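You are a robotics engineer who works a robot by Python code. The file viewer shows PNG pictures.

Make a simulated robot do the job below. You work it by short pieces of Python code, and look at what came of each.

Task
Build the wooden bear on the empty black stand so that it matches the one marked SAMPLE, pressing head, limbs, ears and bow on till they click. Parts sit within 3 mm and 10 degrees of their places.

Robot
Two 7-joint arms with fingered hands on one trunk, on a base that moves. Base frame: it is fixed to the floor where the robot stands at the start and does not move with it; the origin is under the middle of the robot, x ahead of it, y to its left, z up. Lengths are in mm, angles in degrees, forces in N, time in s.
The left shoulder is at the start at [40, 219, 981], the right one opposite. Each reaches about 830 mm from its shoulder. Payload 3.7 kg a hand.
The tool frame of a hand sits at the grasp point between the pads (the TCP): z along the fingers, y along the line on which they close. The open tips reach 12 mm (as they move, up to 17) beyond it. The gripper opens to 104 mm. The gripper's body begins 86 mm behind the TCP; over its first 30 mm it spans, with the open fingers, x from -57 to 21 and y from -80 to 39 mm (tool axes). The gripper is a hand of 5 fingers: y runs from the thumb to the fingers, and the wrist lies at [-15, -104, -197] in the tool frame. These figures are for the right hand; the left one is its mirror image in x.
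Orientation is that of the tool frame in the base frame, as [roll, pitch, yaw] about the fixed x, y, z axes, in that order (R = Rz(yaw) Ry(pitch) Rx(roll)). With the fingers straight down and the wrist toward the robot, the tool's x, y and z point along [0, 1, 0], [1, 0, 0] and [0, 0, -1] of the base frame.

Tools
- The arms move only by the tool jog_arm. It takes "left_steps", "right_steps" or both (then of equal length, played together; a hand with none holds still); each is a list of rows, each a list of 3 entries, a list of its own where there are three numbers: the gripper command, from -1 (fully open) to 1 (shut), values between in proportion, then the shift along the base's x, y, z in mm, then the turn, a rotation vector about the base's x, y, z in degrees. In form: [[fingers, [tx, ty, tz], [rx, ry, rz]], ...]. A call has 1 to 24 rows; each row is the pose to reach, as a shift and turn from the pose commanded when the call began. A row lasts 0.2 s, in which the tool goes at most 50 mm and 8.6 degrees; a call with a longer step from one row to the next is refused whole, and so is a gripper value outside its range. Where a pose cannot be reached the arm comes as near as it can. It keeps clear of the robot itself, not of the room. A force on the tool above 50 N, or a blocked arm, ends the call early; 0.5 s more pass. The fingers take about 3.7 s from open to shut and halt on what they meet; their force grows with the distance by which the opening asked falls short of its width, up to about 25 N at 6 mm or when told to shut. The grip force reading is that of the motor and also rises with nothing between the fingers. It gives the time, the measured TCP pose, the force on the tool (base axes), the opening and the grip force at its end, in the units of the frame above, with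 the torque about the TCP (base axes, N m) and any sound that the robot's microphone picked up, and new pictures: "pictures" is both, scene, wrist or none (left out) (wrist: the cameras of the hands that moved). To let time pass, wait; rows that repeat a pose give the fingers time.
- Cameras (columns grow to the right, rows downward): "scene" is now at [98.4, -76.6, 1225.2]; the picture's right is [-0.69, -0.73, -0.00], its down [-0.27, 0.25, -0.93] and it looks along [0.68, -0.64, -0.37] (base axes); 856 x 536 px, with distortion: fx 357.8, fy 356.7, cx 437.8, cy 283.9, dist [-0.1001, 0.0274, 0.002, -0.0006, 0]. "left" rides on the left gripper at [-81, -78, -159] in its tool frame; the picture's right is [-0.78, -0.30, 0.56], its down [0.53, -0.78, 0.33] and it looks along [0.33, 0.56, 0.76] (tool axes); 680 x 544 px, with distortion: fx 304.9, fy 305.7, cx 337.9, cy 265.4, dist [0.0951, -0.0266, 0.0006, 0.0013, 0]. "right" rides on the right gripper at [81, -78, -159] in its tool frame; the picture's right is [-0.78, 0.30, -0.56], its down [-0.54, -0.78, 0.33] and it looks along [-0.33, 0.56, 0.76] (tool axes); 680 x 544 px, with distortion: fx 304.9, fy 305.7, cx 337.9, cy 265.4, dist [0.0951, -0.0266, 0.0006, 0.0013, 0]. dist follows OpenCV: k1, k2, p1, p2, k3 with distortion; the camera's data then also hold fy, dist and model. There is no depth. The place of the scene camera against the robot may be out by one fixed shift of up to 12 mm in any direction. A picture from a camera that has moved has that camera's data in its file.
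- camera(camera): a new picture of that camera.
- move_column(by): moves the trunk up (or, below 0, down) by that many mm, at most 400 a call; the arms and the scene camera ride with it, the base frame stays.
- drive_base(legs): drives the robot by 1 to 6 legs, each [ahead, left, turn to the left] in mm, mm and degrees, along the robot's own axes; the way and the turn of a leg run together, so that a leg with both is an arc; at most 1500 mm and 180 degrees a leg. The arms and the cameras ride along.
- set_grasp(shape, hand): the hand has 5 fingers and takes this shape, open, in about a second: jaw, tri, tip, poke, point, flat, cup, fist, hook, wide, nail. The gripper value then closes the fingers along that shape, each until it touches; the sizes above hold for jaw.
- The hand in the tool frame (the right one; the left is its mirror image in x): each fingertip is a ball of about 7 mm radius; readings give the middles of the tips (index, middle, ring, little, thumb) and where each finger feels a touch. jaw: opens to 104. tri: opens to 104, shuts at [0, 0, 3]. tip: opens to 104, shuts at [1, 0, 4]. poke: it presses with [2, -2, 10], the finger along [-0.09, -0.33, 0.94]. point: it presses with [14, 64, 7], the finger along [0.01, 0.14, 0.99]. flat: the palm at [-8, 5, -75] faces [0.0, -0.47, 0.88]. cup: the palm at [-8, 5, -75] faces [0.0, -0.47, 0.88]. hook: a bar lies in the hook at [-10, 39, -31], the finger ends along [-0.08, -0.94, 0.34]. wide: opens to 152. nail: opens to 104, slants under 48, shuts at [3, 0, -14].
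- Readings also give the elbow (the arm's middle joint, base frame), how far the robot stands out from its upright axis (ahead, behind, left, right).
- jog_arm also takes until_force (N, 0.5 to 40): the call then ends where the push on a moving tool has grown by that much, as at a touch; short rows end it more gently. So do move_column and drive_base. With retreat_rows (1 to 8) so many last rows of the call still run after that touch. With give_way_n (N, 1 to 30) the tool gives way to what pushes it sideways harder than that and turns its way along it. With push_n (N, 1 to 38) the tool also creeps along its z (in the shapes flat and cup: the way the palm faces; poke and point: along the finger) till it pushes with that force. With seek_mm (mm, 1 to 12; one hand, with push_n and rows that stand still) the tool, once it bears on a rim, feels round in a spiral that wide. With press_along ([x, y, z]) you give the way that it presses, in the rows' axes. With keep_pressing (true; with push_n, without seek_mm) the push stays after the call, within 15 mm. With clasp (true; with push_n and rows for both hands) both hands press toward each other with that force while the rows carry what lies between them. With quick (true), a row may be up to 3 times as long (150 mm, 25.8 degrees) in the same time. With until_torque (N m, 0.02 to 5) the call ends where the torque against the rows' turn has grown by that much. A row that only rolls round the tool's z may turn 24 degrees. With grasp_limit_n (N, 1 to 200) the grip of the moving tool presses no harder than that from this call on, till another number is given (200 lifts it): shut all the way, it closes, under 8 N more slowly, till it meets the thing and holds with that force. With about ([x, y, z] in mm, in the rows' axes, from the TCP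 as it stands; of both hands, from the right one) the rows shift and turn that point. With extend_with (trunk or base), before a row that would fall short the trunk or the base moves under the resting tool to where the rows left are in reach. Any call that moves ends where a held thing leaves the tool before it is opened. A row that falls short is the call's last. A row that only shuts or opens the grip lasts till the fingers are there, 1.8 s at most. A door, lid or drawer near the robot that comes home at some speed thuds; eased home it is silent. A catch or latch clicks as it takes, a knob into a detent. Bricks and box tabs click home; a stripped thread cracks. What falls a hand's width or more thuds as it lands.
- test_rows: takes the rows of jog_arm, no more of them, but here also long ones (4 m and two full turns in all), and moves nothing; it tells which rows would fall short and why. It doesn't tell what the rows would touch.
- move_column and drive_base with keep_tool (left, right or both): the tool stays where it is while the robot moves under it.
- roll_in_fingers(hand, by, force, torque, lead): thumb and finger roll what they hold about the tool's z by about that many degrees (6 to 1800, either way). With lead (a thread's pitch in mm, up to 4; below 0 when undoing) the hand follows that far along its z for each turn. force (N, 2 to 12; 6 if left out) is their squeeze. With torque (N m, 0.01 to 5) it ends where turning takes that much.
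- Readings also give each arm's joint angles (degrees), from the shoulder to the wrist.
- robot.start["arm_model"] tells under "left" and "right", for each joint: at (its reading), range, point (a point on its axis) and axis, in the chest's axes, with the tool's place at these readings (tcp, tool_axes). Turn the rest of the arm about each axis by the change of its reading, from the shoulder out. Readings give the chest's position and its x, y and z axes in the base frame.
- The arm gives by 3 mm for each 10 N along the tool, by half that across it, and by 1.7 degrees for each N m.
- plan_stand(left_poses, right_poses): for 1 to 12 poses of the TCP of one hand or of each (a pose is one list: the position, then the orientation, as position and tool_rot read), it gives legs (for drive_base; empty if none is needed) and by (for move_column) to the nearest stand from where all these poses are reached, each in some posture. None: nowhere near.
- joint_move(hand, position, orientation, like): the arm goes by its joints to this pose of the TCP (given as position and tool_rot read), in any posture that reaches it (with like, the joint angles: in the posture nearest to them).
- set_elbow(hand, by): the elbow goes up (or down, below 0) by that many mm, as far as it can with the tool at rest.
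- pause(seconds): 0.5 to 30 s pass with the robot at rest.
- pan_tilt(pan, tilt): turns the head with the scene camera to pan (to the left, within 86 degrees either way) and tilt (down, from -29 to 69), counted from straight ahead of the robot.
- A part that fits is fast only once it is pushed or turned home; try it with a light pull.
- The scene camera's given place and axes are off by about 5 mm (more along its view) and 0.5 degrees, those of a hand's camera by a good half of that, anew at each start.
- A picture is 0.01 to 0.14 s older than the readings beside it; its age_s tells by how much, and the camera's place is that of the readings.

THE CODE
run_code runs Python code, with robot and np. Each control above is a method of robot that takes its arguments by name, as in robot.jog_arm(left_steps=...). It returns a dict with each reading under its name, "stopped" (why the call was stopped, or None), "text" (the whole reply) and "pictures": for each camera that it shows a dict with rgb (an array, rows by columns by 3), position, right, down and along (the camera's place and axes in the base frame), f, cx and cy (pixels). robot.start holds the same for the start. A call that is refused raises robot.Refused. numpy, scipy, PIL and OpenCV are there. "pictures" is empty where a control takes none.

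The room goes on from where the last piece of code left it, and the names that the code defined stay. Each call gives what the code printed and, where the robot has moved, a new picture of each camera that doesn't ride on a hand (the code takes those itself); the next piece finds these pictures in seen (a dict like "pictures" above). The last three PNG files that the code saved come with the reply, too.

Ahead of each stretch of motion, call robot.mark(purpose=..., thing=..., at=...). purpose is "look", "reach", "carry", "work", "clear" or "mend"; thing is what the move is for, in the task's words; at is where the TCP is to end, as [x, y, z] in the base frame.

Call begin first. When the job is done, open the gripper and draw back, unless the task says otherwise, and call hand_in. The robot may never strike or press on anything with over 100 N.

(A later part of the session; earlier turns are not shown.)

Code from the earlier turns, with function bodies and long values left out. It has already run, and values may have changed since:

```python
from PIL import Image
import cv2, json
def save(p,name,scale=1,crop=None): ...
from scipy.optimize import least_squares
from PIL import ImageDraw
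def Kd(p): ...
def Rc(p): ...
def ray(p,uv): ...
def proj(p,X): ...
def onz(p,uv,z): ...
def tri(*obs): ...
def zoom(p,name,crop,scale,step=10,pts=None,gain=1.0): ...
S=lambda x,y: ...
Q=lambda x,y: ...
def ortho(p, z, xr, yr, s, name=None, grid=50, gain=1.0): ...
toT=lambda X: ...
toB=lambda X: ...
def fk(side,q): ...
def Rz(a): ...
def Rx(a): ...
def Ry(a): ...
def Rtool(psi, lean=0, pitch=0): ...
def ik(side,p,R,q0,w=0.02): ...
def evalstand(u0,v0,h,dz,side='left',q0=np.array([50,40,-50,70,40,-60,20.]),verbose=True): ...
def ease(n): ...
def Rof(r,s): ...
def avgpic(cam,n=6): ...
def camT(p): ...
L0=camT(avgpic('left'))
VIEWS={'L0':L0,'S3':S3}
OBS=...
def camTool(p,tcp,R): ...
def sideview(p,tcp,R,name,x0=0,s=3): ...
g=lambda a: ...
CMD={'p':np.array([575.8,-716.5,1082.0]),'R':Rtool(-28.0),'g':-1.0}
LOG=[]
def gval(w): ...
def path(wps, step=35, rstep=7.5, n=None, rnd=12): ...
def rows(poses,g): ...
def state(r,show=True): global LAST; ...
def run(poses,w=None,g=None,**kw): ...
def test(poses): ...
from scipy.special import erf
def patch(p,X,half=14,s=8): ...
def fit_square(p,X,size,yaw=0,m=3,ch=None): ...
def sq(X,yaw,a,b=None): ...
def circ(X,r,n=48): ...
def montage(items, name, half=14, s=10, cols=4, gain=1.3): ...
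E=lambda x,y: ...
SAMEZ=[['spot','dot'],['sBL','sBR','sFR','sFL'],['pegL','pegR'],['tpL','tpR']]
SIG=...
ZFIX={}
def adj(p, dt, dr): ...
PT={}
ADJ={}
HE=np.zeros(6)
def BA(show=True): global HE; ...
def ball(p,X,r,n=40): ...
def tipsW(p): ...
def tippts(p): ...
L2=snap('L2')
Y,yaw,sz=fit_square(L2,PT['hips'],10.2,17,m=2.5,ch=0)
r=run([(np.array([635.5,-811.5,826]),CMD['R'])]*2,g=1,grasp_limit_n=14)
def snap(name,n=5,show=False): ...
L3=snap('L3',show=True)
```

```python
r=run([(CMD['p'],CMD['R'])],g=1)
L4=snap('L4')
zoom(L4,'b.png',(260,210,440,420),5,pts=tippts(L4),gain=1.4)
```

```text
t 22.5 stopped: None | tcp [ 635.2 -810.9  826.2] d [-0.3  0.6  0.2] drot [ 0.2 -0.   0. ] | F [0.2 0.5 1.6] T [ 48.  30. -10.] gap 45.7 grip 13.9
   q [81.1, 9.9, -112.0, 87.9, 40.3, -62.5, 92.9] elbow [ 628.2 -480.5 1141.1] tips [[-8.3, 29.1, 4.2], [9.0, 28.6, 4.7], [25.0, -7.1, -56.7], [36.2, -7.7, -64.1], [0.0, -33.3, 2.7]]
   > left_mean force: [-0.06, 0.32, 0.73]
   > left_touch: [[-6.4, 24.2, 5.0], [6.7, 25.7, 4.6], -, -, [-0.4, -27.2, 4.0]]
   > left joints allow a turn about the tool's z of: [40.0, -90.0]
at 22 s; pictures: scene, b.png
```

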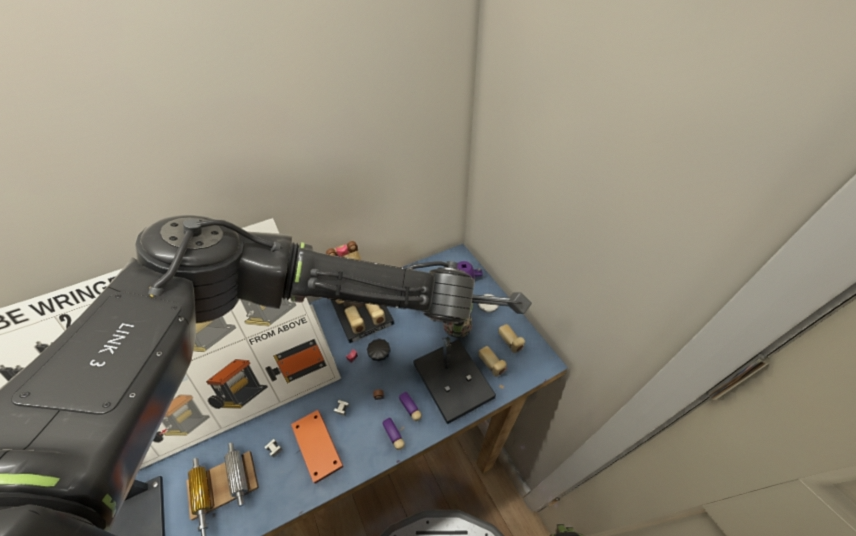

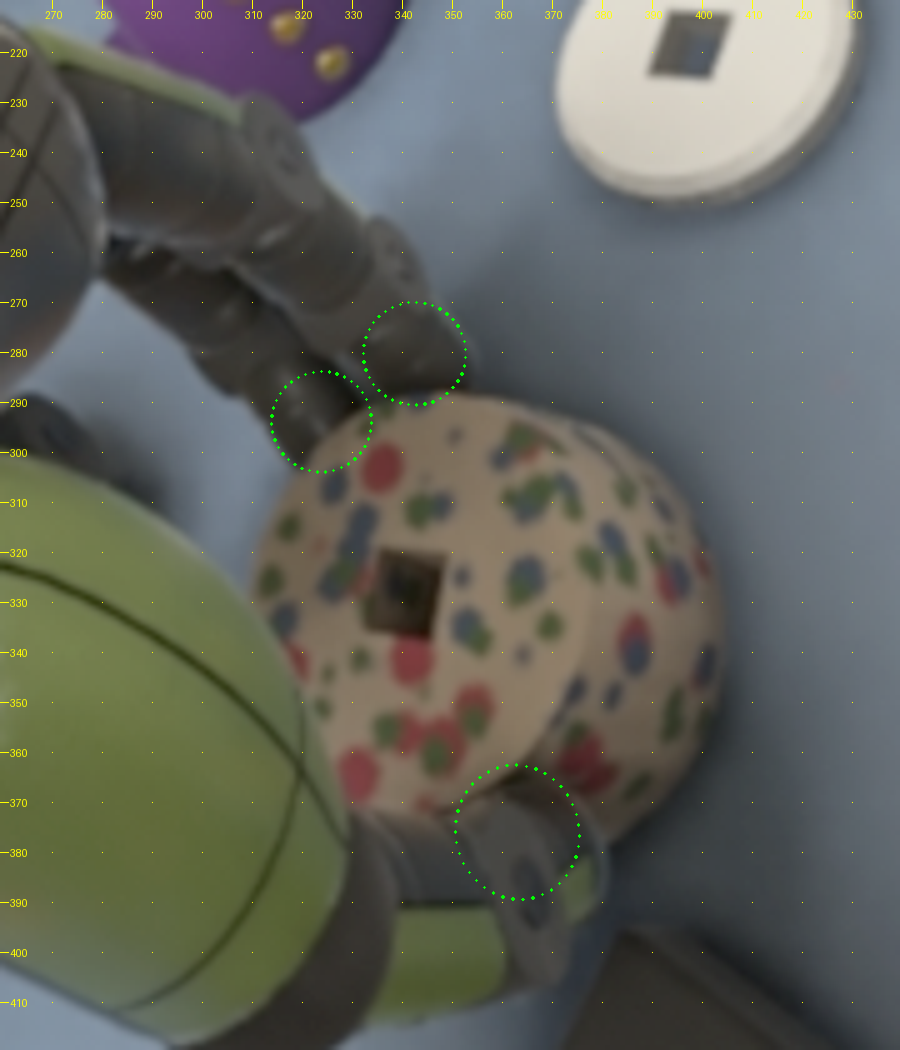

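```python
robot.mark(purpose='carry',thing='hips',at=list(toB([555,-742,841])))
ps=path([((635.5,-811.5,880),None),((615,-795,945),Rtool(-45)),((582,-762,948),Rtool(-52))],step=30)
if test(ps):
    r=run(ps); L5=snap('L5'); save(L5,'l.png',1.7)
```

```text
every row is in reach
t 24.5 stopped: None | tcp [ 580.9 -760.5  946.1] d [-1.1  1.5 -1.9] drot [ 0.1  0.1 -0.1] | F [-0.4  0.6  0.7] T [ 53.   8. -10.] gap 44.7 grip 13.8
   q [95.8, 22.8, -106.9, 114.9, 50.8, -64.3, 81.3] elbow [ 649.7 -413.1 1225.1] tips [[-9.5, 27.6, 4.4], [9.0, 28.6, 4.7], [25.0, -4.4, -65.3], [36.5, -5.1, -71.2], [0.4, -33.3, 3.3]]
   > left_touch: [[-6.9, 23.7, 5.8], [6.4, 24.0, 5.0], -, -, [-0.4, -27.2, 4.3]]
   > left joints allow a turn about the tool's z of: [40.0, -120.0]
at 24 s; pictures: scene, l.png
```

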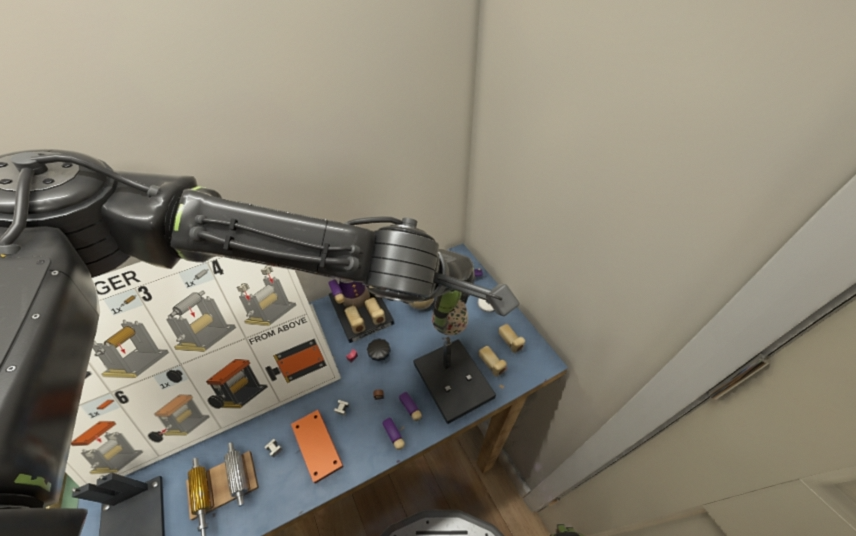

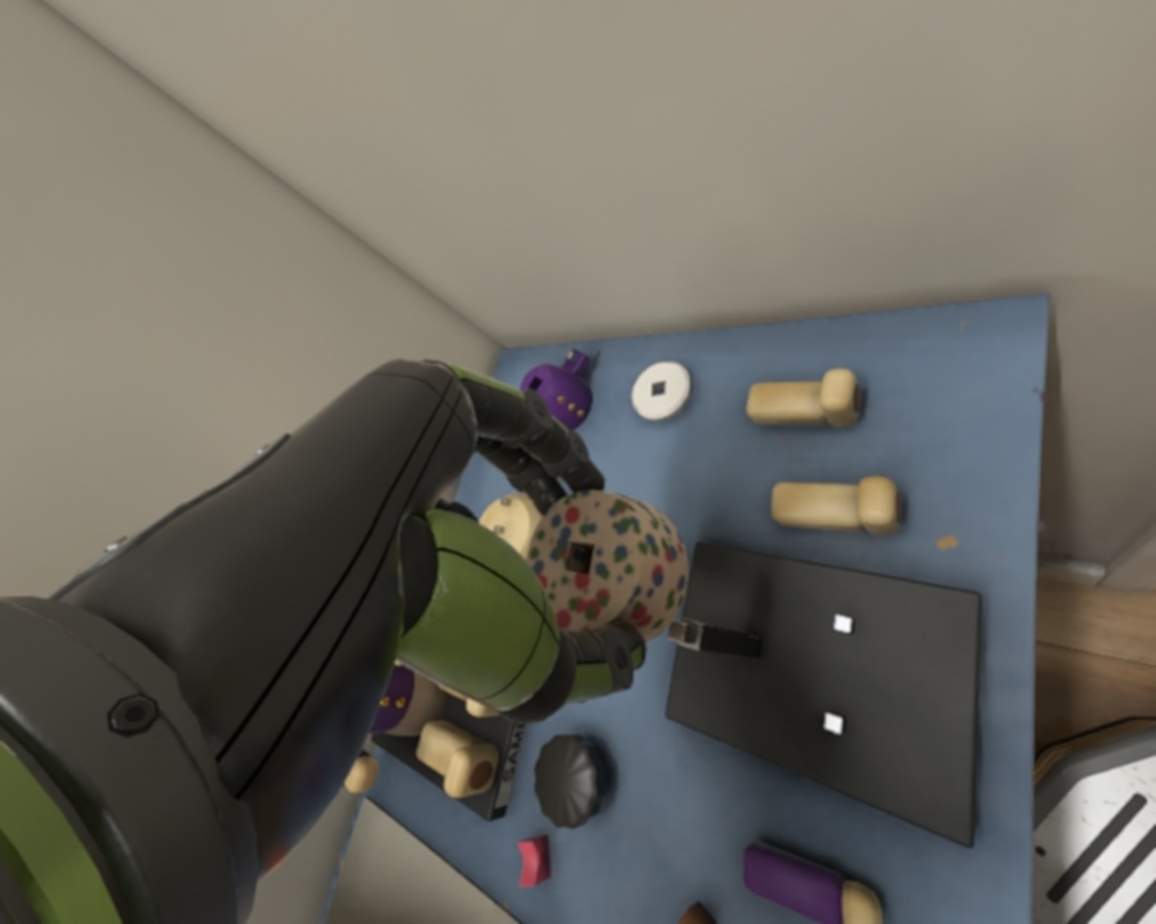

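```python
def fit_square(p,X,size,yaw=0,m=2.5,ch=None):
    X=np.array(X,float); s0=size;y0=yaw
    for it in range(3):
        a,U,V=patch(p,X,size/2*1.42+m+1,4); gI=a.astype(float).mean(2) if ch is None else a[...,ch].astype(float)
        c,s_=np.cos(np.radians(yaw)),np.sin(np.radians(yaw))
        M=(abs(c*U+s_*V)<size/2+m)&(abs(-s_*U+c*V)<size/2+m); u,v,gI=U[M],V[M],gI[M]
        def f(x):
            c,s_=np.cos(np.radians(x[2])),np.sin(np.radians(x[2]))
            A=c*(u-x[0])+s_*(v-x[1]);B=-s_*(u-x[0])+c*(v-x[1]);h=x[3]/2
            q=(erf((A+h)/x[4])-erf((A-h)/x[4]))*(erf((B+h)/x[4])-erf((B-h)/x[4]))/4
            D=np.stack([q,1-q],1); return D@np.linalg.lstsq(D,gI,rcond=None)[0]-gI
        x=least_squares(f,[0,0,yaw,size,1.0],bounds=([-2,-2,y0-20,s0*.75,.3],[2,2,y0+20,s0*1.25,3]),loss='soft_l1',f_scale=15).x
        X=X+[x[0],x[1],0];yaw=x[2];size=x[3]
    return X,float(yaw),float(size)
def cam(n): return ADJ[n] if n in ADJ else adj(VIEWS[n],HE[:3],HE[3:])
def track(k,n,ref=None,half=7,search=5,thr=0.85):
    p=cam(n); X=PT[k]; uv=proj(p,X)[0]
    if not(8<uv[0]<p['rgb'].shape[1]-8 and 8<uv[1]<p['rgb'].shape[0]-8) or (X-p['position'])@p['along']<0.55*np.linalg.norm(X-p['position']): return None
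    best=(0,None)
    for rf in ([ref] if ref else [m for m in OBS[k] if m!=n and m[0]=='L'][:4]):
        q=cam(rf); Xr=onz(q,OBS[k][rf],X[2]); s=5
        T=patch(q,Xr,half,s)[0].astype('f'); I=patch(p,X,half+search,s)[0].astype('f')
        M=cv2.matchTemplate(I,T,cv2.TM_CCOEFF_NORMED); i,j=np.unravel_index(M.argmax(),M.shape)
        if 0<i<M.shape[0]-1 and 0<j<M.shape[1]-1 and M[i,j]>best[0]:
            best=(M[i,j],X+[search-i/s,search-j/s,0])
    if best[0]<thr: return None
    Y=best[1]
    if k in SQ: Y=fit_square(p,Y,*SQ[k])[0]
    OBS[k][n]=tuple(proj(p,Y)[0]); return round(float(best[0]),2),(Y-X)[:2]
SQ={'collar':(10.2,9.6),'torso':(10.1,-22.8,2.5,2),'pegL':(6.8,0),'pegR':(6.8,0),'hips':(10.2,17,2.5,0)}
STATIC=['pegL','pegR','collar','torso','sBL','sBR','sFR','sFL','spot','dot']
print(track('hips','L2'))
for n in ('L2','L4','L5'):
    print(n,{k:track(k,n) for k in STATIC})
zoom(L5,'a.png',(380,345,460,400),14,gain=1.6)
zoom(L0,'b.png',(445,330,500,370),14,gain=1.3)
```

```text
(0.97, array([-1.9,  0.4]))
L2 {'pegL': None, 'pegR': None, 'collar': (1.0, array([-0.6,  0.1])), 'torso': (1.0, array([-1.8, -0. ])), 'sBL': None, 'sBR': None, 'sFR': None, 'sFL': None, 'spot': None, 'dot': None}
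L4 {'pegL': None, 'pegR': None, 'collar': (1.0, array([ 1.1, -0.4])), 'torso': (1.0, array([ 0.7, -0.5])), 'sBL': None, 'sBR': None, 'sFR': None, 'sFL': None, 'spot': None, 'dot': None}
L5 {'pegL': (0.98, array([-0.6,  1. ])), 'pegR': (0.98, array([-0.6,  1.2])), 'collar': (1.0, array([-1.3,  1.7])), 'torso': (0.92, array([-1.2,  5.4])), 'sBL': (0.99, array([-0.4,  0.4])), 'sBR': (0.96, array([-2. ,  1.4])), 'sFR': (0.99, array([-0.6,  1.2])), 'sFL': (0.99, array([-0.2,  1. ])), 'spot': (0.99, array([-0.6,  1.4])), 'dot': None}
at 24 s; pictures: a.png, b.png
```

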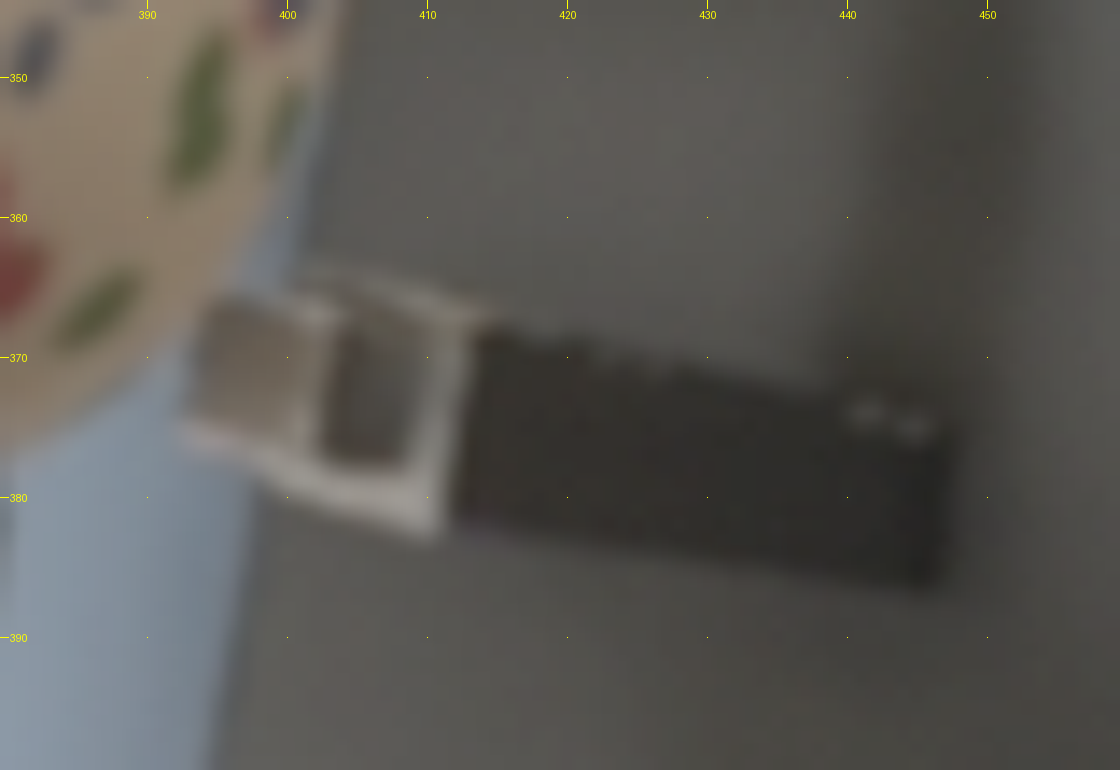

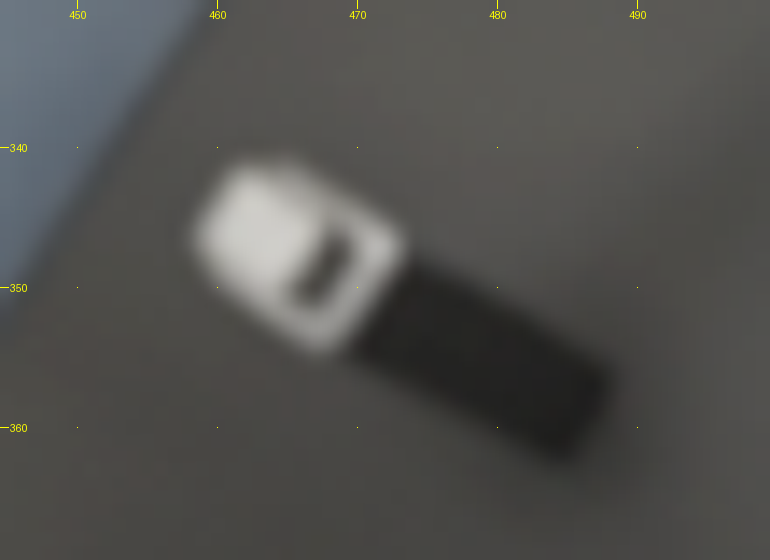

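```python
OBS['torso'].pop('L5')
OBS['post'].update({'L5':(398.0,371.3),'L0':(463.1,345.7)}); SIG['post']=0.3
OBS['pstep']={'L5':(412.2,375.3),'L0':(471.0,350.9)}; OBS['pbase']={'L5':(447.3,380.7),'L0':(486.8,359.4)}; SIG['pstep']=SIG['pbase']=0.4
SAMEZ[1].append('pbase'); OBS.pop('corner'); OBS['tpR']['L2']=E(556,284)
ZFIX['sBR']=(816.5,1.2)
BA()
def box(X,yaw,a,b,z0,z1):
    lo=sq([X[0],X[1],z0],yaw,a,b);hi=sq([X[0],X[1],z1],yaw,a,b)
    return [lo,hi]+[np.array([lo[i],hi[i]]) for i in range(4)]
def over(p,name,crop,scale,lines,gain=1.4,step=10):
    zoom(p,name,crop,scale,step,None,gain); im=Image.open(name); d=ImageDraw.Draw(im)
    for L in lines:
        d.line([((u-crop[0]+.5)*scale,(v-crop[1]+.5)*scale) for u,v in proj(p,L)],fill=(0,255,0))
    im.save(name)
# held part: carry pose from L4 to L5 through the camera frames
def carry(X,a,b): return (np.array(X)-a['position'])@Rc(a).T@Rc(b)+b['position']
H4,yaw4,_=fit_square(cam('L4'),onz(cam('L4'),(340.5,328.5),PT['hips'][2]),10.2,17,2.0,0); print('at pick',H4,yaw4,_)
H5=carry(H4,cam('L4'),cam('L5')); print('carried',H5,fit_square(cam('L5'),H5,10.2,0,2.0,0))
Pp=PT['post']; hh=PT['hips'][2]-PT['dot'][2]
lines=box(Pp,0,6.5,6.5,PT['pstep'][2],Pp[2])+box(Pp,0,9.5,9.5,PT['pbase'][2],PT['pstep'][2])+[sq(H5,0,10.3),circ(H5,25),circ(H5-[0,0,hh/2],27.5),circ(H5-[0,0,hh],23)]
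over(cam('L5'),'a.png',(300,275,460,400),8,lines)
for n in ('L0','L1','L2','L4','L5'):
    print(n,'true-read',cam(n)['position']-adj(VIEWS[n],HE[:3],HE[3:])['position'],'read-cmd',VIEWS[n]['tcp']-VIEWS[n]['cmd'][0] if 'cmd' in VIEWS[n] else None)
```

```text
HE [-0.89, -0.67, -0.07, 0.01, 0.15, -0.07] sd [1.89, 2.02, 1.74, 0.21, 0.19, 0.24] cost 15.3
   pegL [ 514.4 -720.5  825.6] sd [2.2 2.2 1.9] {'L0': 0.1, 'S3': 0.1, 'L5': 0.0}
   pegR [ 514.6 -762.5  825.6] sd [2.2 2.2 1.9] {'L0': 0.1, 'S3': 0.0, 'L5': 0.1}
   post [ 555.6 -741.6  907.8] sd [2.2 2.1 2.3] {'L0': 0.1, 'S3': 0.0, 'L5': 0.1}
   hips [ 634.6 -810.4  831. ] sd [2.3 2.2 1.7] {'L0': 0.1, 'S3': 0.2, 'L1': 0.2, 'L2': 0.3}
 collar [ 643.  -889.2  813.8] sd [2.5 2.2 2.2] {'L0': 0.0, 'S3': 0.3, 'L1': 0.2, 'L2': 0.2, 'L4': 0.0, 'L5': 0.2}
  torso [ 729.5 -880.6  843.5] sd [2.5 2.3 1.8] {'L0': 0.1, 'S3': 0.2, 'L1': 0.3, 'L2': 0.2, 'L4': 0.0}
    tpL [ 742.7 -849.9  829.3] sd [3.  2.5 2.6] {'L0': 0.3, 'S3': 0.4}
    tpR [ 717.1 -911.2  829.2] sd [3.1 2.5 2.6] {'L0': 0.2, 'S3': 0.4, 'L1': 0.4, 'L2': 0.4}
    sBL [ 593.5 -694.4  816.3] sd [2.3 2.2 1.1] {'L0': 0.3, 'S3': 0.5, 'L1': 0.4, 'L5': 0.6}
    sBR [ 593.2 -788.7  816.3] sd [2.2 2.2 1.1] {'L0': 0.7, 'S3': 0.8, 'L1': 0.5, 'L5': 0.7}
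    sFR [ 467.8 -788.6  816.3] sd [2.2 2.2 1.1] {'L0': 0.1, 'S3': 0.7, 'L5': 0.1}
    sFL [ 467.5 -694.7  816.3] sd [2.2 2.2 1.1] {'L0': 0.2, 'S3': 0.2, 'L5': 0.2}
   spot [ 480.3 -811.3  801.6] sd [2.2 2.2 1.7] {'L0': 0.2, 'S3': 0.3, 'L1': 0.2, 'L5': 0.1}
   ear2 [ 790.1 -748.7  810. ] sd [ 8.4  2.9 10.4] {'L0': 0.1, 'S3': 0.1}
    hpL [ 712.9 -749.6  855.7] sd [4.6 2.5 6. ] {'L0': 0.1, 'S3': 0.1}
    dot [ 616.3 -768.4  801.7] sd [2.3 2.2 1.7] {'L0': 0.2, 'L1': 0.1}
  pstep [ 549.7 -741.4  898. ] sd [2.4 2.1 3.7] {'L5': 0.1, 'L0': 0.2}
  pbase [ 550.4 -741.9  816.3] sd [2.2 2.2 1.1] {'L5': 0.1, 'L0': 0.2}
at pick [ 631.2 -808.   831. ] 17.84916739637813 10.08936398390148
carried [ 577.2 -757.7  952.2] (array([ 577. , -758. ,  952.2]), 0.9092634980698368, 10.080666805132854)
L0 true-read [-0.2 -0.1 -0.5] read-cmd None
L1 true-read [-0.3  0.4 -0.1] read-cmd [0.1 1.5 0.5]
L2 true-read [ 0.9 -0.1 -0. ] read-cmd [-1.5 -1.2  3.7]
L4 true-read [-0.3  0.2 -0.4] read-cmd [-0.3  0.6  0.2]
L5 true-read [-0.1 -0.5  1.1] read-cmd [-1.1  1.5 -1.9]
at 24 s; pictures: a.png
```

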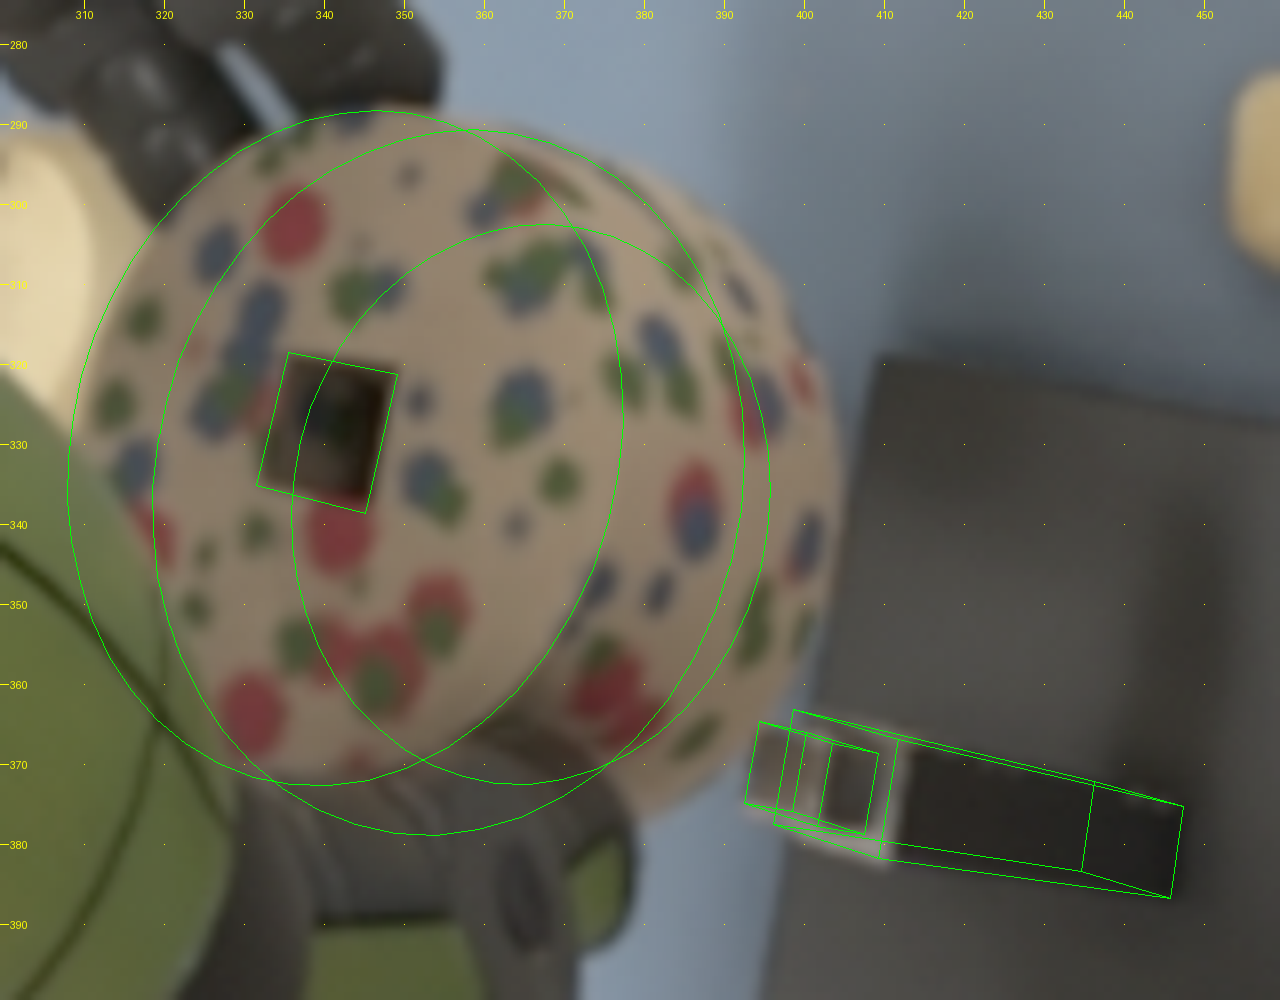

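```python
def addpt(k,n,uv,z,sig=0.35):
    OBS[k]={n:tuple(uv)}; PT[k]=onz(cam(n),uv,z); SIG[k]=sig
addpt('red','L2',E(1073,719),802); addpt('red2','L2',E(863,529),802,0.6); addpt('sp3','L5',E(963,324),802,0.6); addpt('tFR','L5',E(1048,295),802,0.6)
addpt('mFL','L5',E(492,817),816,0.6); addpt('mFR','L2',E(388,694),816,0.6)
SAMEZ[0]+=['red','red2','sp3']
for k,o in {'b1':{'L0':(431.5,217.2),'L1':(348.8,233.3),'L4':(317.0,213.8),'S3':(464.5,276)},'b2':{'L0':(435,221.9),'L1':(356.3,239.7),'L4':(326,222),'S3':(464.5,280.5)}}.items(): OBS[k]=o; SIG[k]=0.4
OBS['b1']['L2']=E(521.5,354.5);OBS['b2']['L2']=E(539.5,369)
OBS['b3']={'L0':(437.8,225.6),'L1':(362.7,245.1),'L2':E(553.5,381),'L4':(326,222),'S3':(464.5,284.5)}; SIG['b3']=0.4
OBS['b2']['L4']=(317,213.8); OBS['b1'].pop('L4')
for k in ('red','red2','sp3'):
    print(k,{n:track(k,n,half=4,search=4,thr=0.8) for n in ('L0','L1','L2','L4','L5') if n not in OBS[k]})
# texture points on the hips top
for i,d in enumerate([(12,-12),(12,14),(-12,9),(-12,-10)]):
    k='hx%d'%i; X=PT['hips']+[d[0],d[1],0]; addpt(k,'L1',proj(cam('L1'),X)[0],X[2],0.25)
    print(k,{n:track(k,n,ref='L1',half=5,search=3,thr=0.8) for n in ('L0','L2','S3')})
SAMEZ.append(['hips','hx0','hx1','hx2','hx3'])
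BA()
H4,yaw4,_=fit_square(cam('L4'),onz(cam('L4'),(340.5,328.5),PT['hips'][2]),10.2,17,2.0,0); print('at pick',H4,yaw4,_)
H5=carry(H4,cam('L4'),cam('L5')); H5,y5,_=fit_square(cam('L5'),H5,10.2,0,2.0,0); print('carried',H5,y5)
def ssnap(name):
    p=camT(avgpic('scene',5)); q=dict(ADJ['S3']); q['rgb']=p['rgb']; VIEWS[name]=p
    sh=cv2.phaseCorrelate(g(VIEWS['S3']['rgb'])[380:500,260:560],g(p['rgb'])[380:500,260:560])[0]; q['cx']+=sh[0];q['cy']+=sh[1]; print('scene shift',np.round(sh,2)); ADJ[name]=q; return q
S5=ssnap('S5'); Pp=PT['post']; hh=PT['hips'][2]-PT['dot'][2]
lines=box(Pp,0,7,7,Pp[2]-10,Pp[2])+box(Pp,0,10,10,PT['pbase'][2],Pp[2]-10)+[sq(H5,0,10.3),circ(H5,25),circ(H5-[0,0,hh*.6],29),circ(H5-[0,0,hh],27.5)]
over(S5,'a.png',(415,280,490,375),11,lines); over(cam('L5'),'b.png',(300,275,460,400),7,lines)
```

```text
red {'L0': None, 'L1': (0.97, array([-2.2,  0.4])), 'L4': (1.0, array([-0.6,  0.2])), 'L5': None}
red2 {'L0': (0.95, array([-1.6,  0.6])), 'L1': (0.98, array([-1.4,  0.2])), 'L4': (0.98, array([-0.4,  0. ])), 'L5': (0.98, array([-1.4,  0. ]))}
sp3 {'L0': (0.94, array([-0.2,  0. ])), 'L1': None, 'L2': None, 'L4': None}
hx0 {'L0': (0.97, array([-0.2, -0.4])), 'L2': (0.98, array([-0.6,  0.2])), 'S3': (0.87, array([-0.2, -0.4]))}
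hx1 {'L0': (0.96, array([-0.2, -0.2])), 'L2': None, 'S3': (0.88, array([-0.4, -0.4]))}
hx2 {'L0': (0.95, array([ 0. , -0.2])), 'L2': (0.99, array([-0.6,  0. ])), 'S3': (0.91, array([ 0. , -0.6]))}
hx3 {'L0': (0.98, array([-0.2, -0.4])), 'L2': (0.98, array([-0.4,  0.2])), 'S3': (0.93, array([-0.2, -0.4]))}
HE [-1.67, -1.17, -1.36, -0.11, 0.08, -0.03] sd [1.92, 2.03, 1.75, 0.21, 0.19, 0.24] cost 46.7
   pegL [ 514.9 -719.5  825.2] sd [2.2 2.2 1.8] {'L0': 0.0, 'S3': 0.1, 'L5': 0.0}
   pegR [ 515.1 -761.8  825.2] sd [2.2 2.2 1.8] {'L0': 0.1, 'S3': 0.0, 'L5': 0.1}
   post [ 556.3 -740.9  908. ] sd [2.2 2.1 2.2] {'L0': 0.1, 'S3': 0.1, 'L5': 0.1}
   hips [ 635.3 -809.8  831.9] sd [2.2 2.2 1.5] {'L0': 0.1, 'S3': 0.1, 'L1': 0.4, 'L2': 0.3}
 collar [ 644.8 -889.4  812.7] sd [2.4 2.3 2. ] {'L0': 0.2, 'S3': 0.3, 'L1': 0.2, 'L2': 0.6, 'L4': 0.0, 'L5': 0.2}
  torso [ 730.5 -880.1  844.3] sd [2.5 2.3 1.8] {'L0': 0.2, 'S3': 0.1, 'L1': 0.4, 'L2': 0.7, 'L4': 0.1}
    tpL [ 743.9 -849.3  829.8] sd [2.9 2.5 2.6] {'L0': 0.3, 'S3': 0.5}
    tpR [ 718.2 -911.1  829.8] sd [3.1 2.5 2.6] {'L0': 0.0, 'S3': 0.5, 'L1': 0.3, 'L2': 0.1}
    sBL [ 594.5 -693.3  815.9] sd [2.3 2.2 1.2] {'L0': 0.3, 'S3': 0.4, 'L1': 0.3, 'L5': 0.6}
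    sBR [ 594.2 -788.1  815.9] sd [2.3 2.2 1.2] {'L0': 0.7, 'S3': 0.8, 'L1': 0.6, 'L5': 0.7}
    sFR [ 468.1 -788.   815.9] sd [2.2 2.2 1.2] {'L0': 0.1, 'S3': 0.7, 'L5': 0.2}
    sFL [ 467.7 -693.5  815.9] sd [2.2 2.2 1.2] {'L0': 0.2, 'S3': 0.1, 'L5': 0.1}
   spot [ 480.7 -810.9  800. ] sd [2.2 2.2 1.7] {'L0': 0.2, 'S3': 0.3, 'L1': 0.3, 'L5': 0.2}
   ear2 [ 791.1 -747.7  811. ] sd [ 8.4  2.9 10.3] {'L0': 0.0, 'S3': 0.1}
    hpL [ 713.9 -748.8  856.4] sd [4.6 2.5 6. ] {'L0': 0.1, 'S3': 0.2}
    dot [ 617.9 -767.4  800. ] sd [2.3 2.2 1.7] {'L0': 0.3, 'L1': 0.2}
  pstep [ 550.3 -740.7  898.3] sd [2.4 2.1 3.6] {'L5': 0.1, 'L0': 0.2}
  pbase [ 551.1 -741.   815.9] sd [2.2 2.2 1.2] {'L5': 0.1, 'L0': 0.2}
    red [ 506.4 -838.3  800. ] sd [2.2 2.2 1.7] {'L2': 0.5, 'L1': 0.7, 'L4': 0.1}
   red2 [ 562.3 -862.   800. ] sd [2.2 2.2 1.7] {'L2': 0.6, 'L0': 0.6, 'L1': 0.5, 'L4': 0.1, 'L5': 0.3}
    sp3 [ 482.6 -927.8  800. ] sd [2.3 2.4 1.7] {'L5': 0.1, 'L0': 0.2}
     b1 [ 711.8 -872.2  833.7] sd [2.6 2.3 2. ] {'L0': 0.1, 'L1': 0.6, 'S3': 0.4, 'L2': 0.4}
     b2 [ 709.2 -871.3  822.4] sd [2.6 2.3 2.1] {'L0': 0.2, 'L1': 0.5, 'L4': 0.6, 'S3': 0.3, 'L2': 0.2}
     b3 [ 707.5 -870.3  811.6] sd [2.6 2.3 2.1] {'L0': 0.1, 'L1': 0.2, 'L2': 0.3, 'L4': 0.3, 'S3': 0.1}
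    hx0 [ 647.  -821.9  831.9] sd [2.3 2.2 1.5] {'L1': 0.3, 'L0': 0.2, 'L2': 0.4, 'S3': 0.1}
    hx1 [ 647.2 -796.   831.9] sd [2.2 2.2 1.5] {'L1': 0.1, 'L0': 0.1, 'S3': 0.2}
    hx2 [ 623.  -800.8  831.9] sd [2.2 2.2 1.5] {'L1': 0.4, 'L0': 0.2, 'L2': 0.6, 'S3': 0.1}
    hx3 [ 623.  -819.9  831.9] sd [2.2 2.2 1.5] {'L1': 0.3, 'L0': 0.2, 'L2': 0.4, 'S3': 0.1}
at pick [ 631.5 -807.3  831.9] 17.929235269391008 10.150973947845422
carried [ 577.8 -757.5  952.7] 0.8856345446448897
scene shift [-0.3 -0.1]
at 24 s; pictures: a.png, b.png
```

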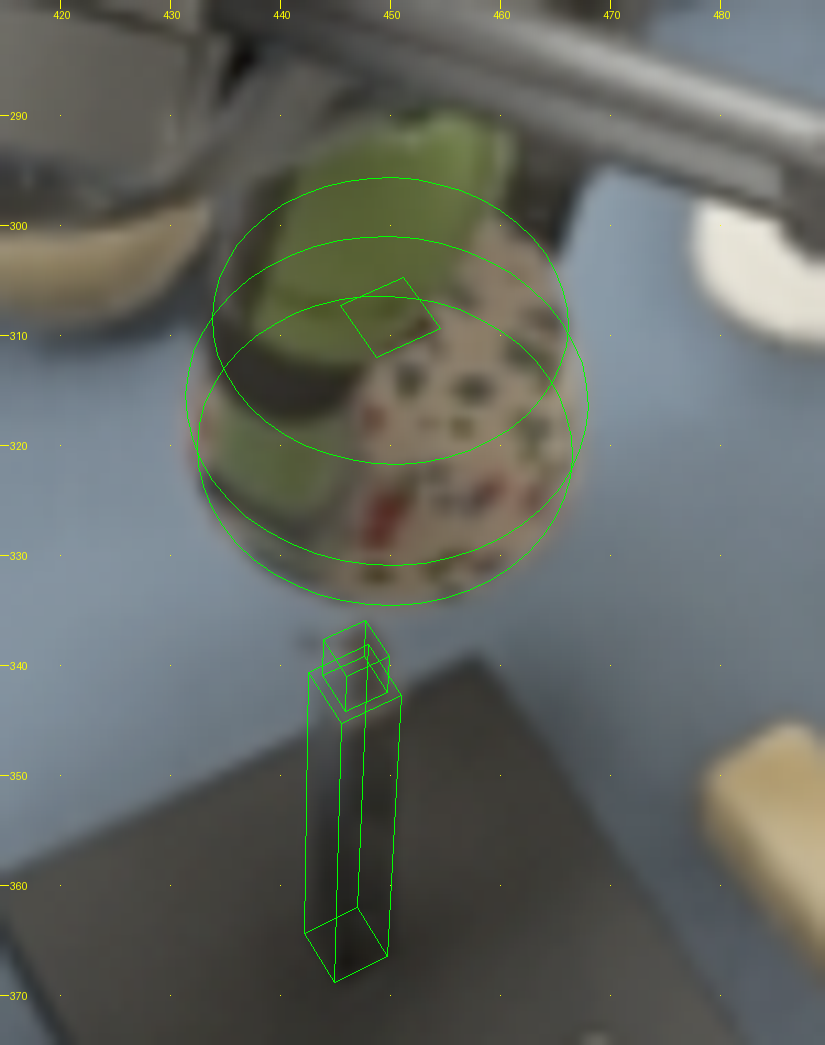

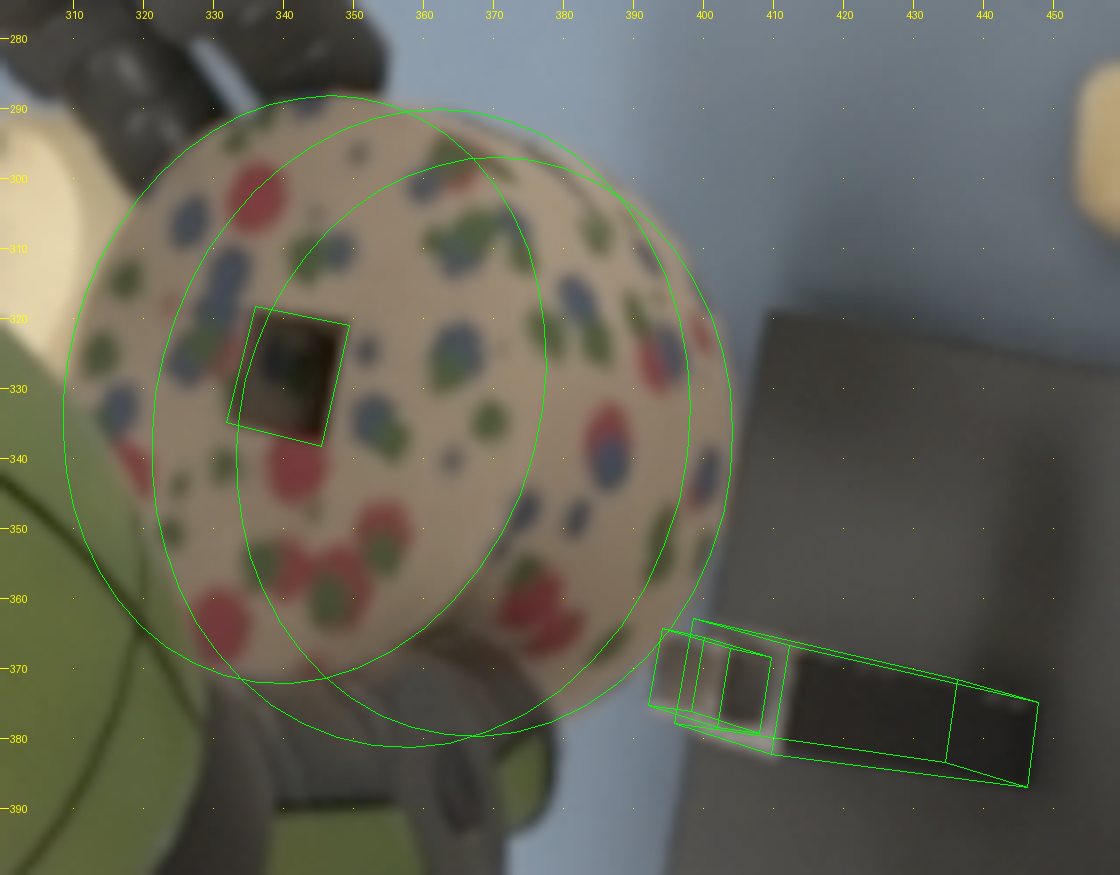

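```python
STATIC=['pegL','pegR','collar','sBL','sBR','sFR','sFL','spot','dot','red','red2','sp3']
def pnp(n,keys=None,show=True):
    ADJ.pop(n,None)
    got=[k for k in (keys or STATIC) if track(k,n,half=4 if k in('red','red2','sp3','dot') else 7,search=5,thr=0.9)]
    got+= [k for k in OBS if n in OBS[k] and k not in got and k in PT]
    for it in range(2):
        X=np.array([PT[k] for k in got]);uv=np.array([OBS[k][n] for k in got]);sg=np.array([SIG.get(k,.25) for k in got])[:,None]
        c=lambda x: adj(VIEWS[n],HE[:3]+x[:3],HE[3:]+x[3:])
        x=least_squares(lambda x:np.r_[x[:3]/0.9,x[3:]/0.13,((proj(c(x),X)-uv)/sg).ravel()],np.zeros(6),loss='soft_l1',f_scale=1.5).x
        e=np.linalg.norm(proj(c(x),X)-uv,axis=1); bad=[k for k,ee in zip(got,e) if ee>1.6]
        for k in bad: OBS[k].pop(n); got.remove(k)
        if not bad: break
    ADJ[n]=c(x)
    if show: print(n,'pnp',dict(zip(got,np.linalg.norm(proj(c(x),np.array([PT[k] for k in got]))-np.array([OBS[k][n] for k in got]),axis=1).round(1).tolist())),'true-read',ADJ[n]['position']-c(np.zeros(6))['position'])
    return ADJ[n]
POST=np.array([556.1,-740.9,908.0])
t=CMD['p']+[POST[0]-H5[0],POST[1]-H5[1],-8]
r=run(path([(t,Rtool(-52.9))],step=15))
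snap('L6'); c=pnp('L6'); H6,y6,_=fit_square(c,carry(H5,cam('L5'),c),10.2,0,2.0,0); print(H6,y6,'bottom',carry(H5-[0,0,32],cam('L5'),c))
Hh=PT['hips']; over(cam('L2'),'b.png',(300,275,460,400),5,[sq(Hh,17,10.3),circ(Hh,25),circ(Hh-[0,0,hh*.6],29),circ(Hh-[0,0,hh],27.5)])
e=POST[:2]-H6[:2]
if np.linalg.norm(e)<1.5:
    t=CMD['p']+[e[0],e[1],0]
    r=run([(t-[0,0,d],CMD['R']) for d in np.arange(2,27,2.5)],until_force=3)
    snap('L7'); c=pnp('L7'); H7,y7,_=fit_square(c,carry(H5,cam('L5'),c),10.2,0,2.0,0); print(H7,y7)
    zoom(c,'a.png',(290,270,470,420),6,gain=1.4)
```

```text
t 25.3 stopped: None | tcp [ 557.7 -743.5  941.5] d [-2.6  1.9  1.5] drot [ 0.1 -0.   0.1] | F [ 0.4 -0.9 -1.1] T [ -2. -10.  20.] gap 44.7 grip 14.1
   q [94.6, 23.7, -107.2, 120.5, 47.5, -67.0, 84.9] elbow [ 651.6 -410.7 1218. ] tips [[-9.5, 27.6, 4.4], [9.0, 28.6, 4.7], [25.0, -4.4, -65.3], [36.5, -5.1, -71.2], [0.4, -33.3, 3.3]]
   > left_touch: [[-7.4, 23.9, 5.5], [7.0, 24.8, 4.3], -, -, [-0.3, -25.9, 3.9]]
   > left joints allow a turn about the tool's z of: [40.0, -110.0]
L6 pnp {'pegL': 0.3, 'pegR': 0.1, 'collar': 0.2, 'sFR': 0.8, 'sFL': 0.8, 'spot': 0.1, 'red2': 1.1, 'sp3': 0.3} true-read [-0.4 -0.8 -0.9]
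[ 555.  -741.   946.4] 0.5213325275279836 bottom [ 554.9 -741.   914.4]
t 27.5 stopped: stopped in row 8 (left hand): the force on the tool changed by as much as was asked; the commanded pose now lies on the row's line, as far along as the tool got | tcp [ 560.5 -744.4  923. ] d [-0.9  1.   7.5] drot [ 0.2  0.1 -0.1] | F [-0.6  0.4  0. ] T [32.  3. 30.] gap 44.9 grip 14.4
   q [92.8, 23.4, -108.9, 119.3, 44.8, -65.8, 85.5] elbow [ 649.6 -413.1 1210.3] tips [[-9.5, 27.6, 4.4], [9.0, 28.6, 4.7], [25.0, -4.4, -65.3], [36.5, -5.1, -71.2], [0.4, -33.3, 3.3]]
   > left_touch: [[-6.5, 24.0, 4.9], [7.5, 24.5, 5.3], -, -, [-0.3, -27.4, 3.9]]
   > left joints allow a turn about the tool's z of: [40.0, -110.0]
   > stopped in row 8 (left hand): the force on the tool changed by as much as was asked; the commanded pose now lies on the row's line, as far along as the tool got
   (commanded position re-read)
L7 pnp {'pegL': 0.2, 'pegR': 0.2, 'collar': 0.4, 'sFR': 0.8, 'sFL': 0.7, 'spot': 0.1, 'red2': 0.7, 'sp3': 0.5} true-read [-0.5  0.2  1.1]
[ 556.4 -741.3  929.3] -0.3583047781437963
at 27 s; pictures: scene, b.png, a.png
```

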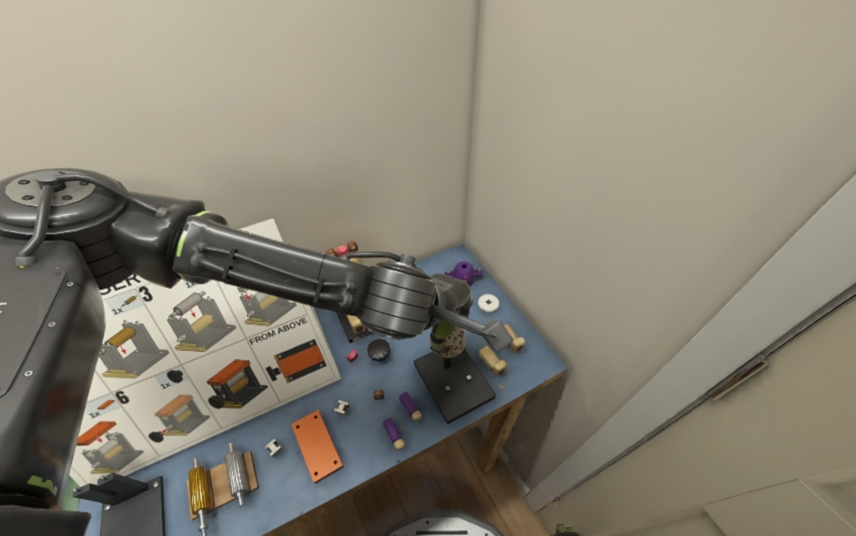

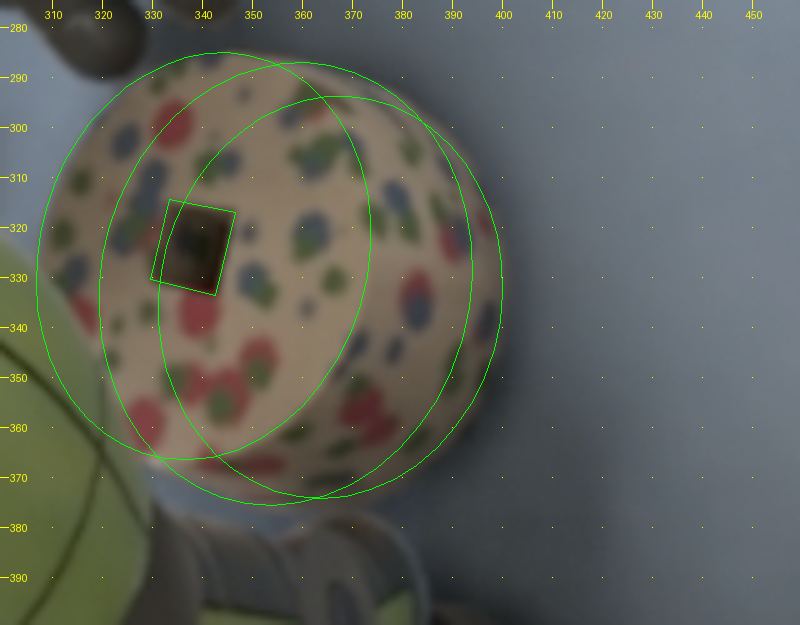

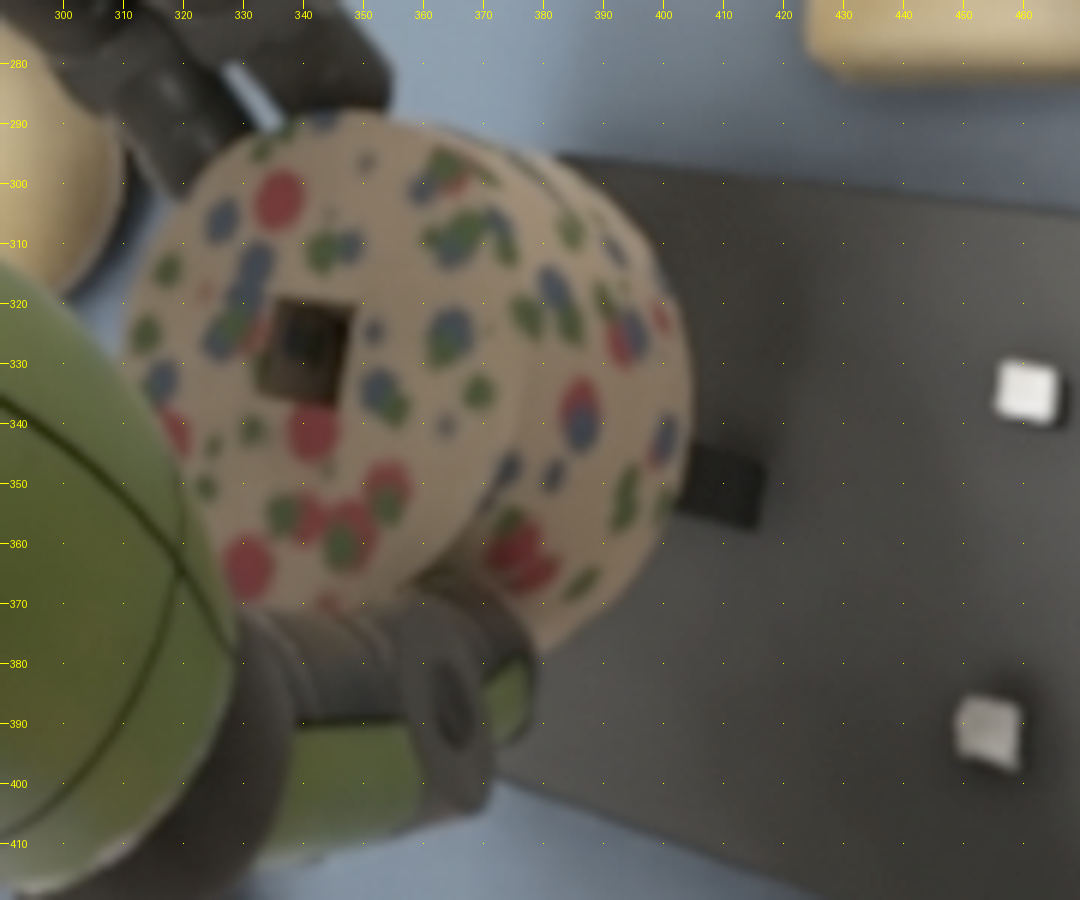

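```python
CMD['p']=np.array([t[0],t[1],923.5])
def run(poses,w=None,g=None,**kw):
    if g is None: g=CMD['g'] if w is None else gval(w)
    p0=CMD['p'].copy()
    r=robot.jog_arm(left_steps=rows(poses,g),**kw)
    CMD['p'],CMD['R']=np.array(poses[-1][0],float),poses[-1][1]; CMD['g']=g[-1] if isinstance(g,(list,np.ndarray)) else g
    p=toT(r['left_position'])
    if 'push_n' in kw or 'give_way_n' in kw:
        if 'seek_mm' in kw or 'give_way_n' in kw: CMD['p']=p+[0.8,-0.9,0]
        else: CMD['p'][2]=p[2]
    elif r['stopped']:
        pts=np.array([p0]+[q[0] for q in poses]); s=np.linspace(0,len(pts)-1,50*len(pts)); D=np.stack([np.interp(s,np.arange(len(pts)),pts[:,k]) for k in range(3)],1)
        i=np.linalg.norm(D-p,axis=1).argmin(); CMD['p']=D[i]; CMD['R']=poses[max(0,int(round(s[i]))-1)][1]
    p,R=state(r); LOG.append((dict(CMD),p,R,r['left_joint angles'],r['stopped']))
    return r
robot.mark(purpose='work',thing='hips',at=list(toB([561,-745,842])))
r=run([(CMD['p'],CMD['R'])]*3,push_n=5,seek_mm=2)
snap('L8'); c=pnp('L8'); H8,y8,_=fit_square(c,carry(H5,cam('L5'),c),10.2,0,2.0,0); print(H8,y8,carry(H5,cam('L5'),c))
zoom(c,'a.png',(270,250,490,430),5,gain=1.4)
```

```text
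t 38.0 stopped: None | tcp [ 559.7 -744.5  848.8] d [-0.8  0.9  0. ] drot [ 0.6 -0.2 -0.1] | F [ 0.2 -1.3 -0.8] T [-63.  -5. -40.] gap 43.5 grip 13.7
   q [82.4, 21.8, -112.5, 113.8, 33.1, -63.7, 87.3] elbow [ 644.7 -418.5 1154. ] tips [[-9.5, 27.6, 4.4], [8.3, 28.8, 4.0], [25.0, -4.4, -65.3], [36.5, -5.1, -71.2], [0.5, -32.7, 2.9]]
   > left_mean force: [-0.19, -0.04, 0.24]
   > left_touch: [[-6.6, 24.0, 5.1], [7.1, 24.3, 5.6], -, -, [-0.2, -26.8, 3.8]]
   > left joints allow a turn about the tool's z of: [50.0, -110.0]
   > the left tool went since the first touch: [-1.1, 0.1, -73.4]
L8 pnp {'pegL': 0.4, 'pegR': 0.1, 'collar': 0.7, 'sFL': 1.3, 'spot': 0.3, 'red2': 0.7, 'sp3': 0.4} true-read [-1.9  0.8 -0.5]
[ 561.2 -741.2  854.6] 8.37038821128587 [ 555.6 -740.7  854.6]
at 38 s; pictures: scene, a.png
```

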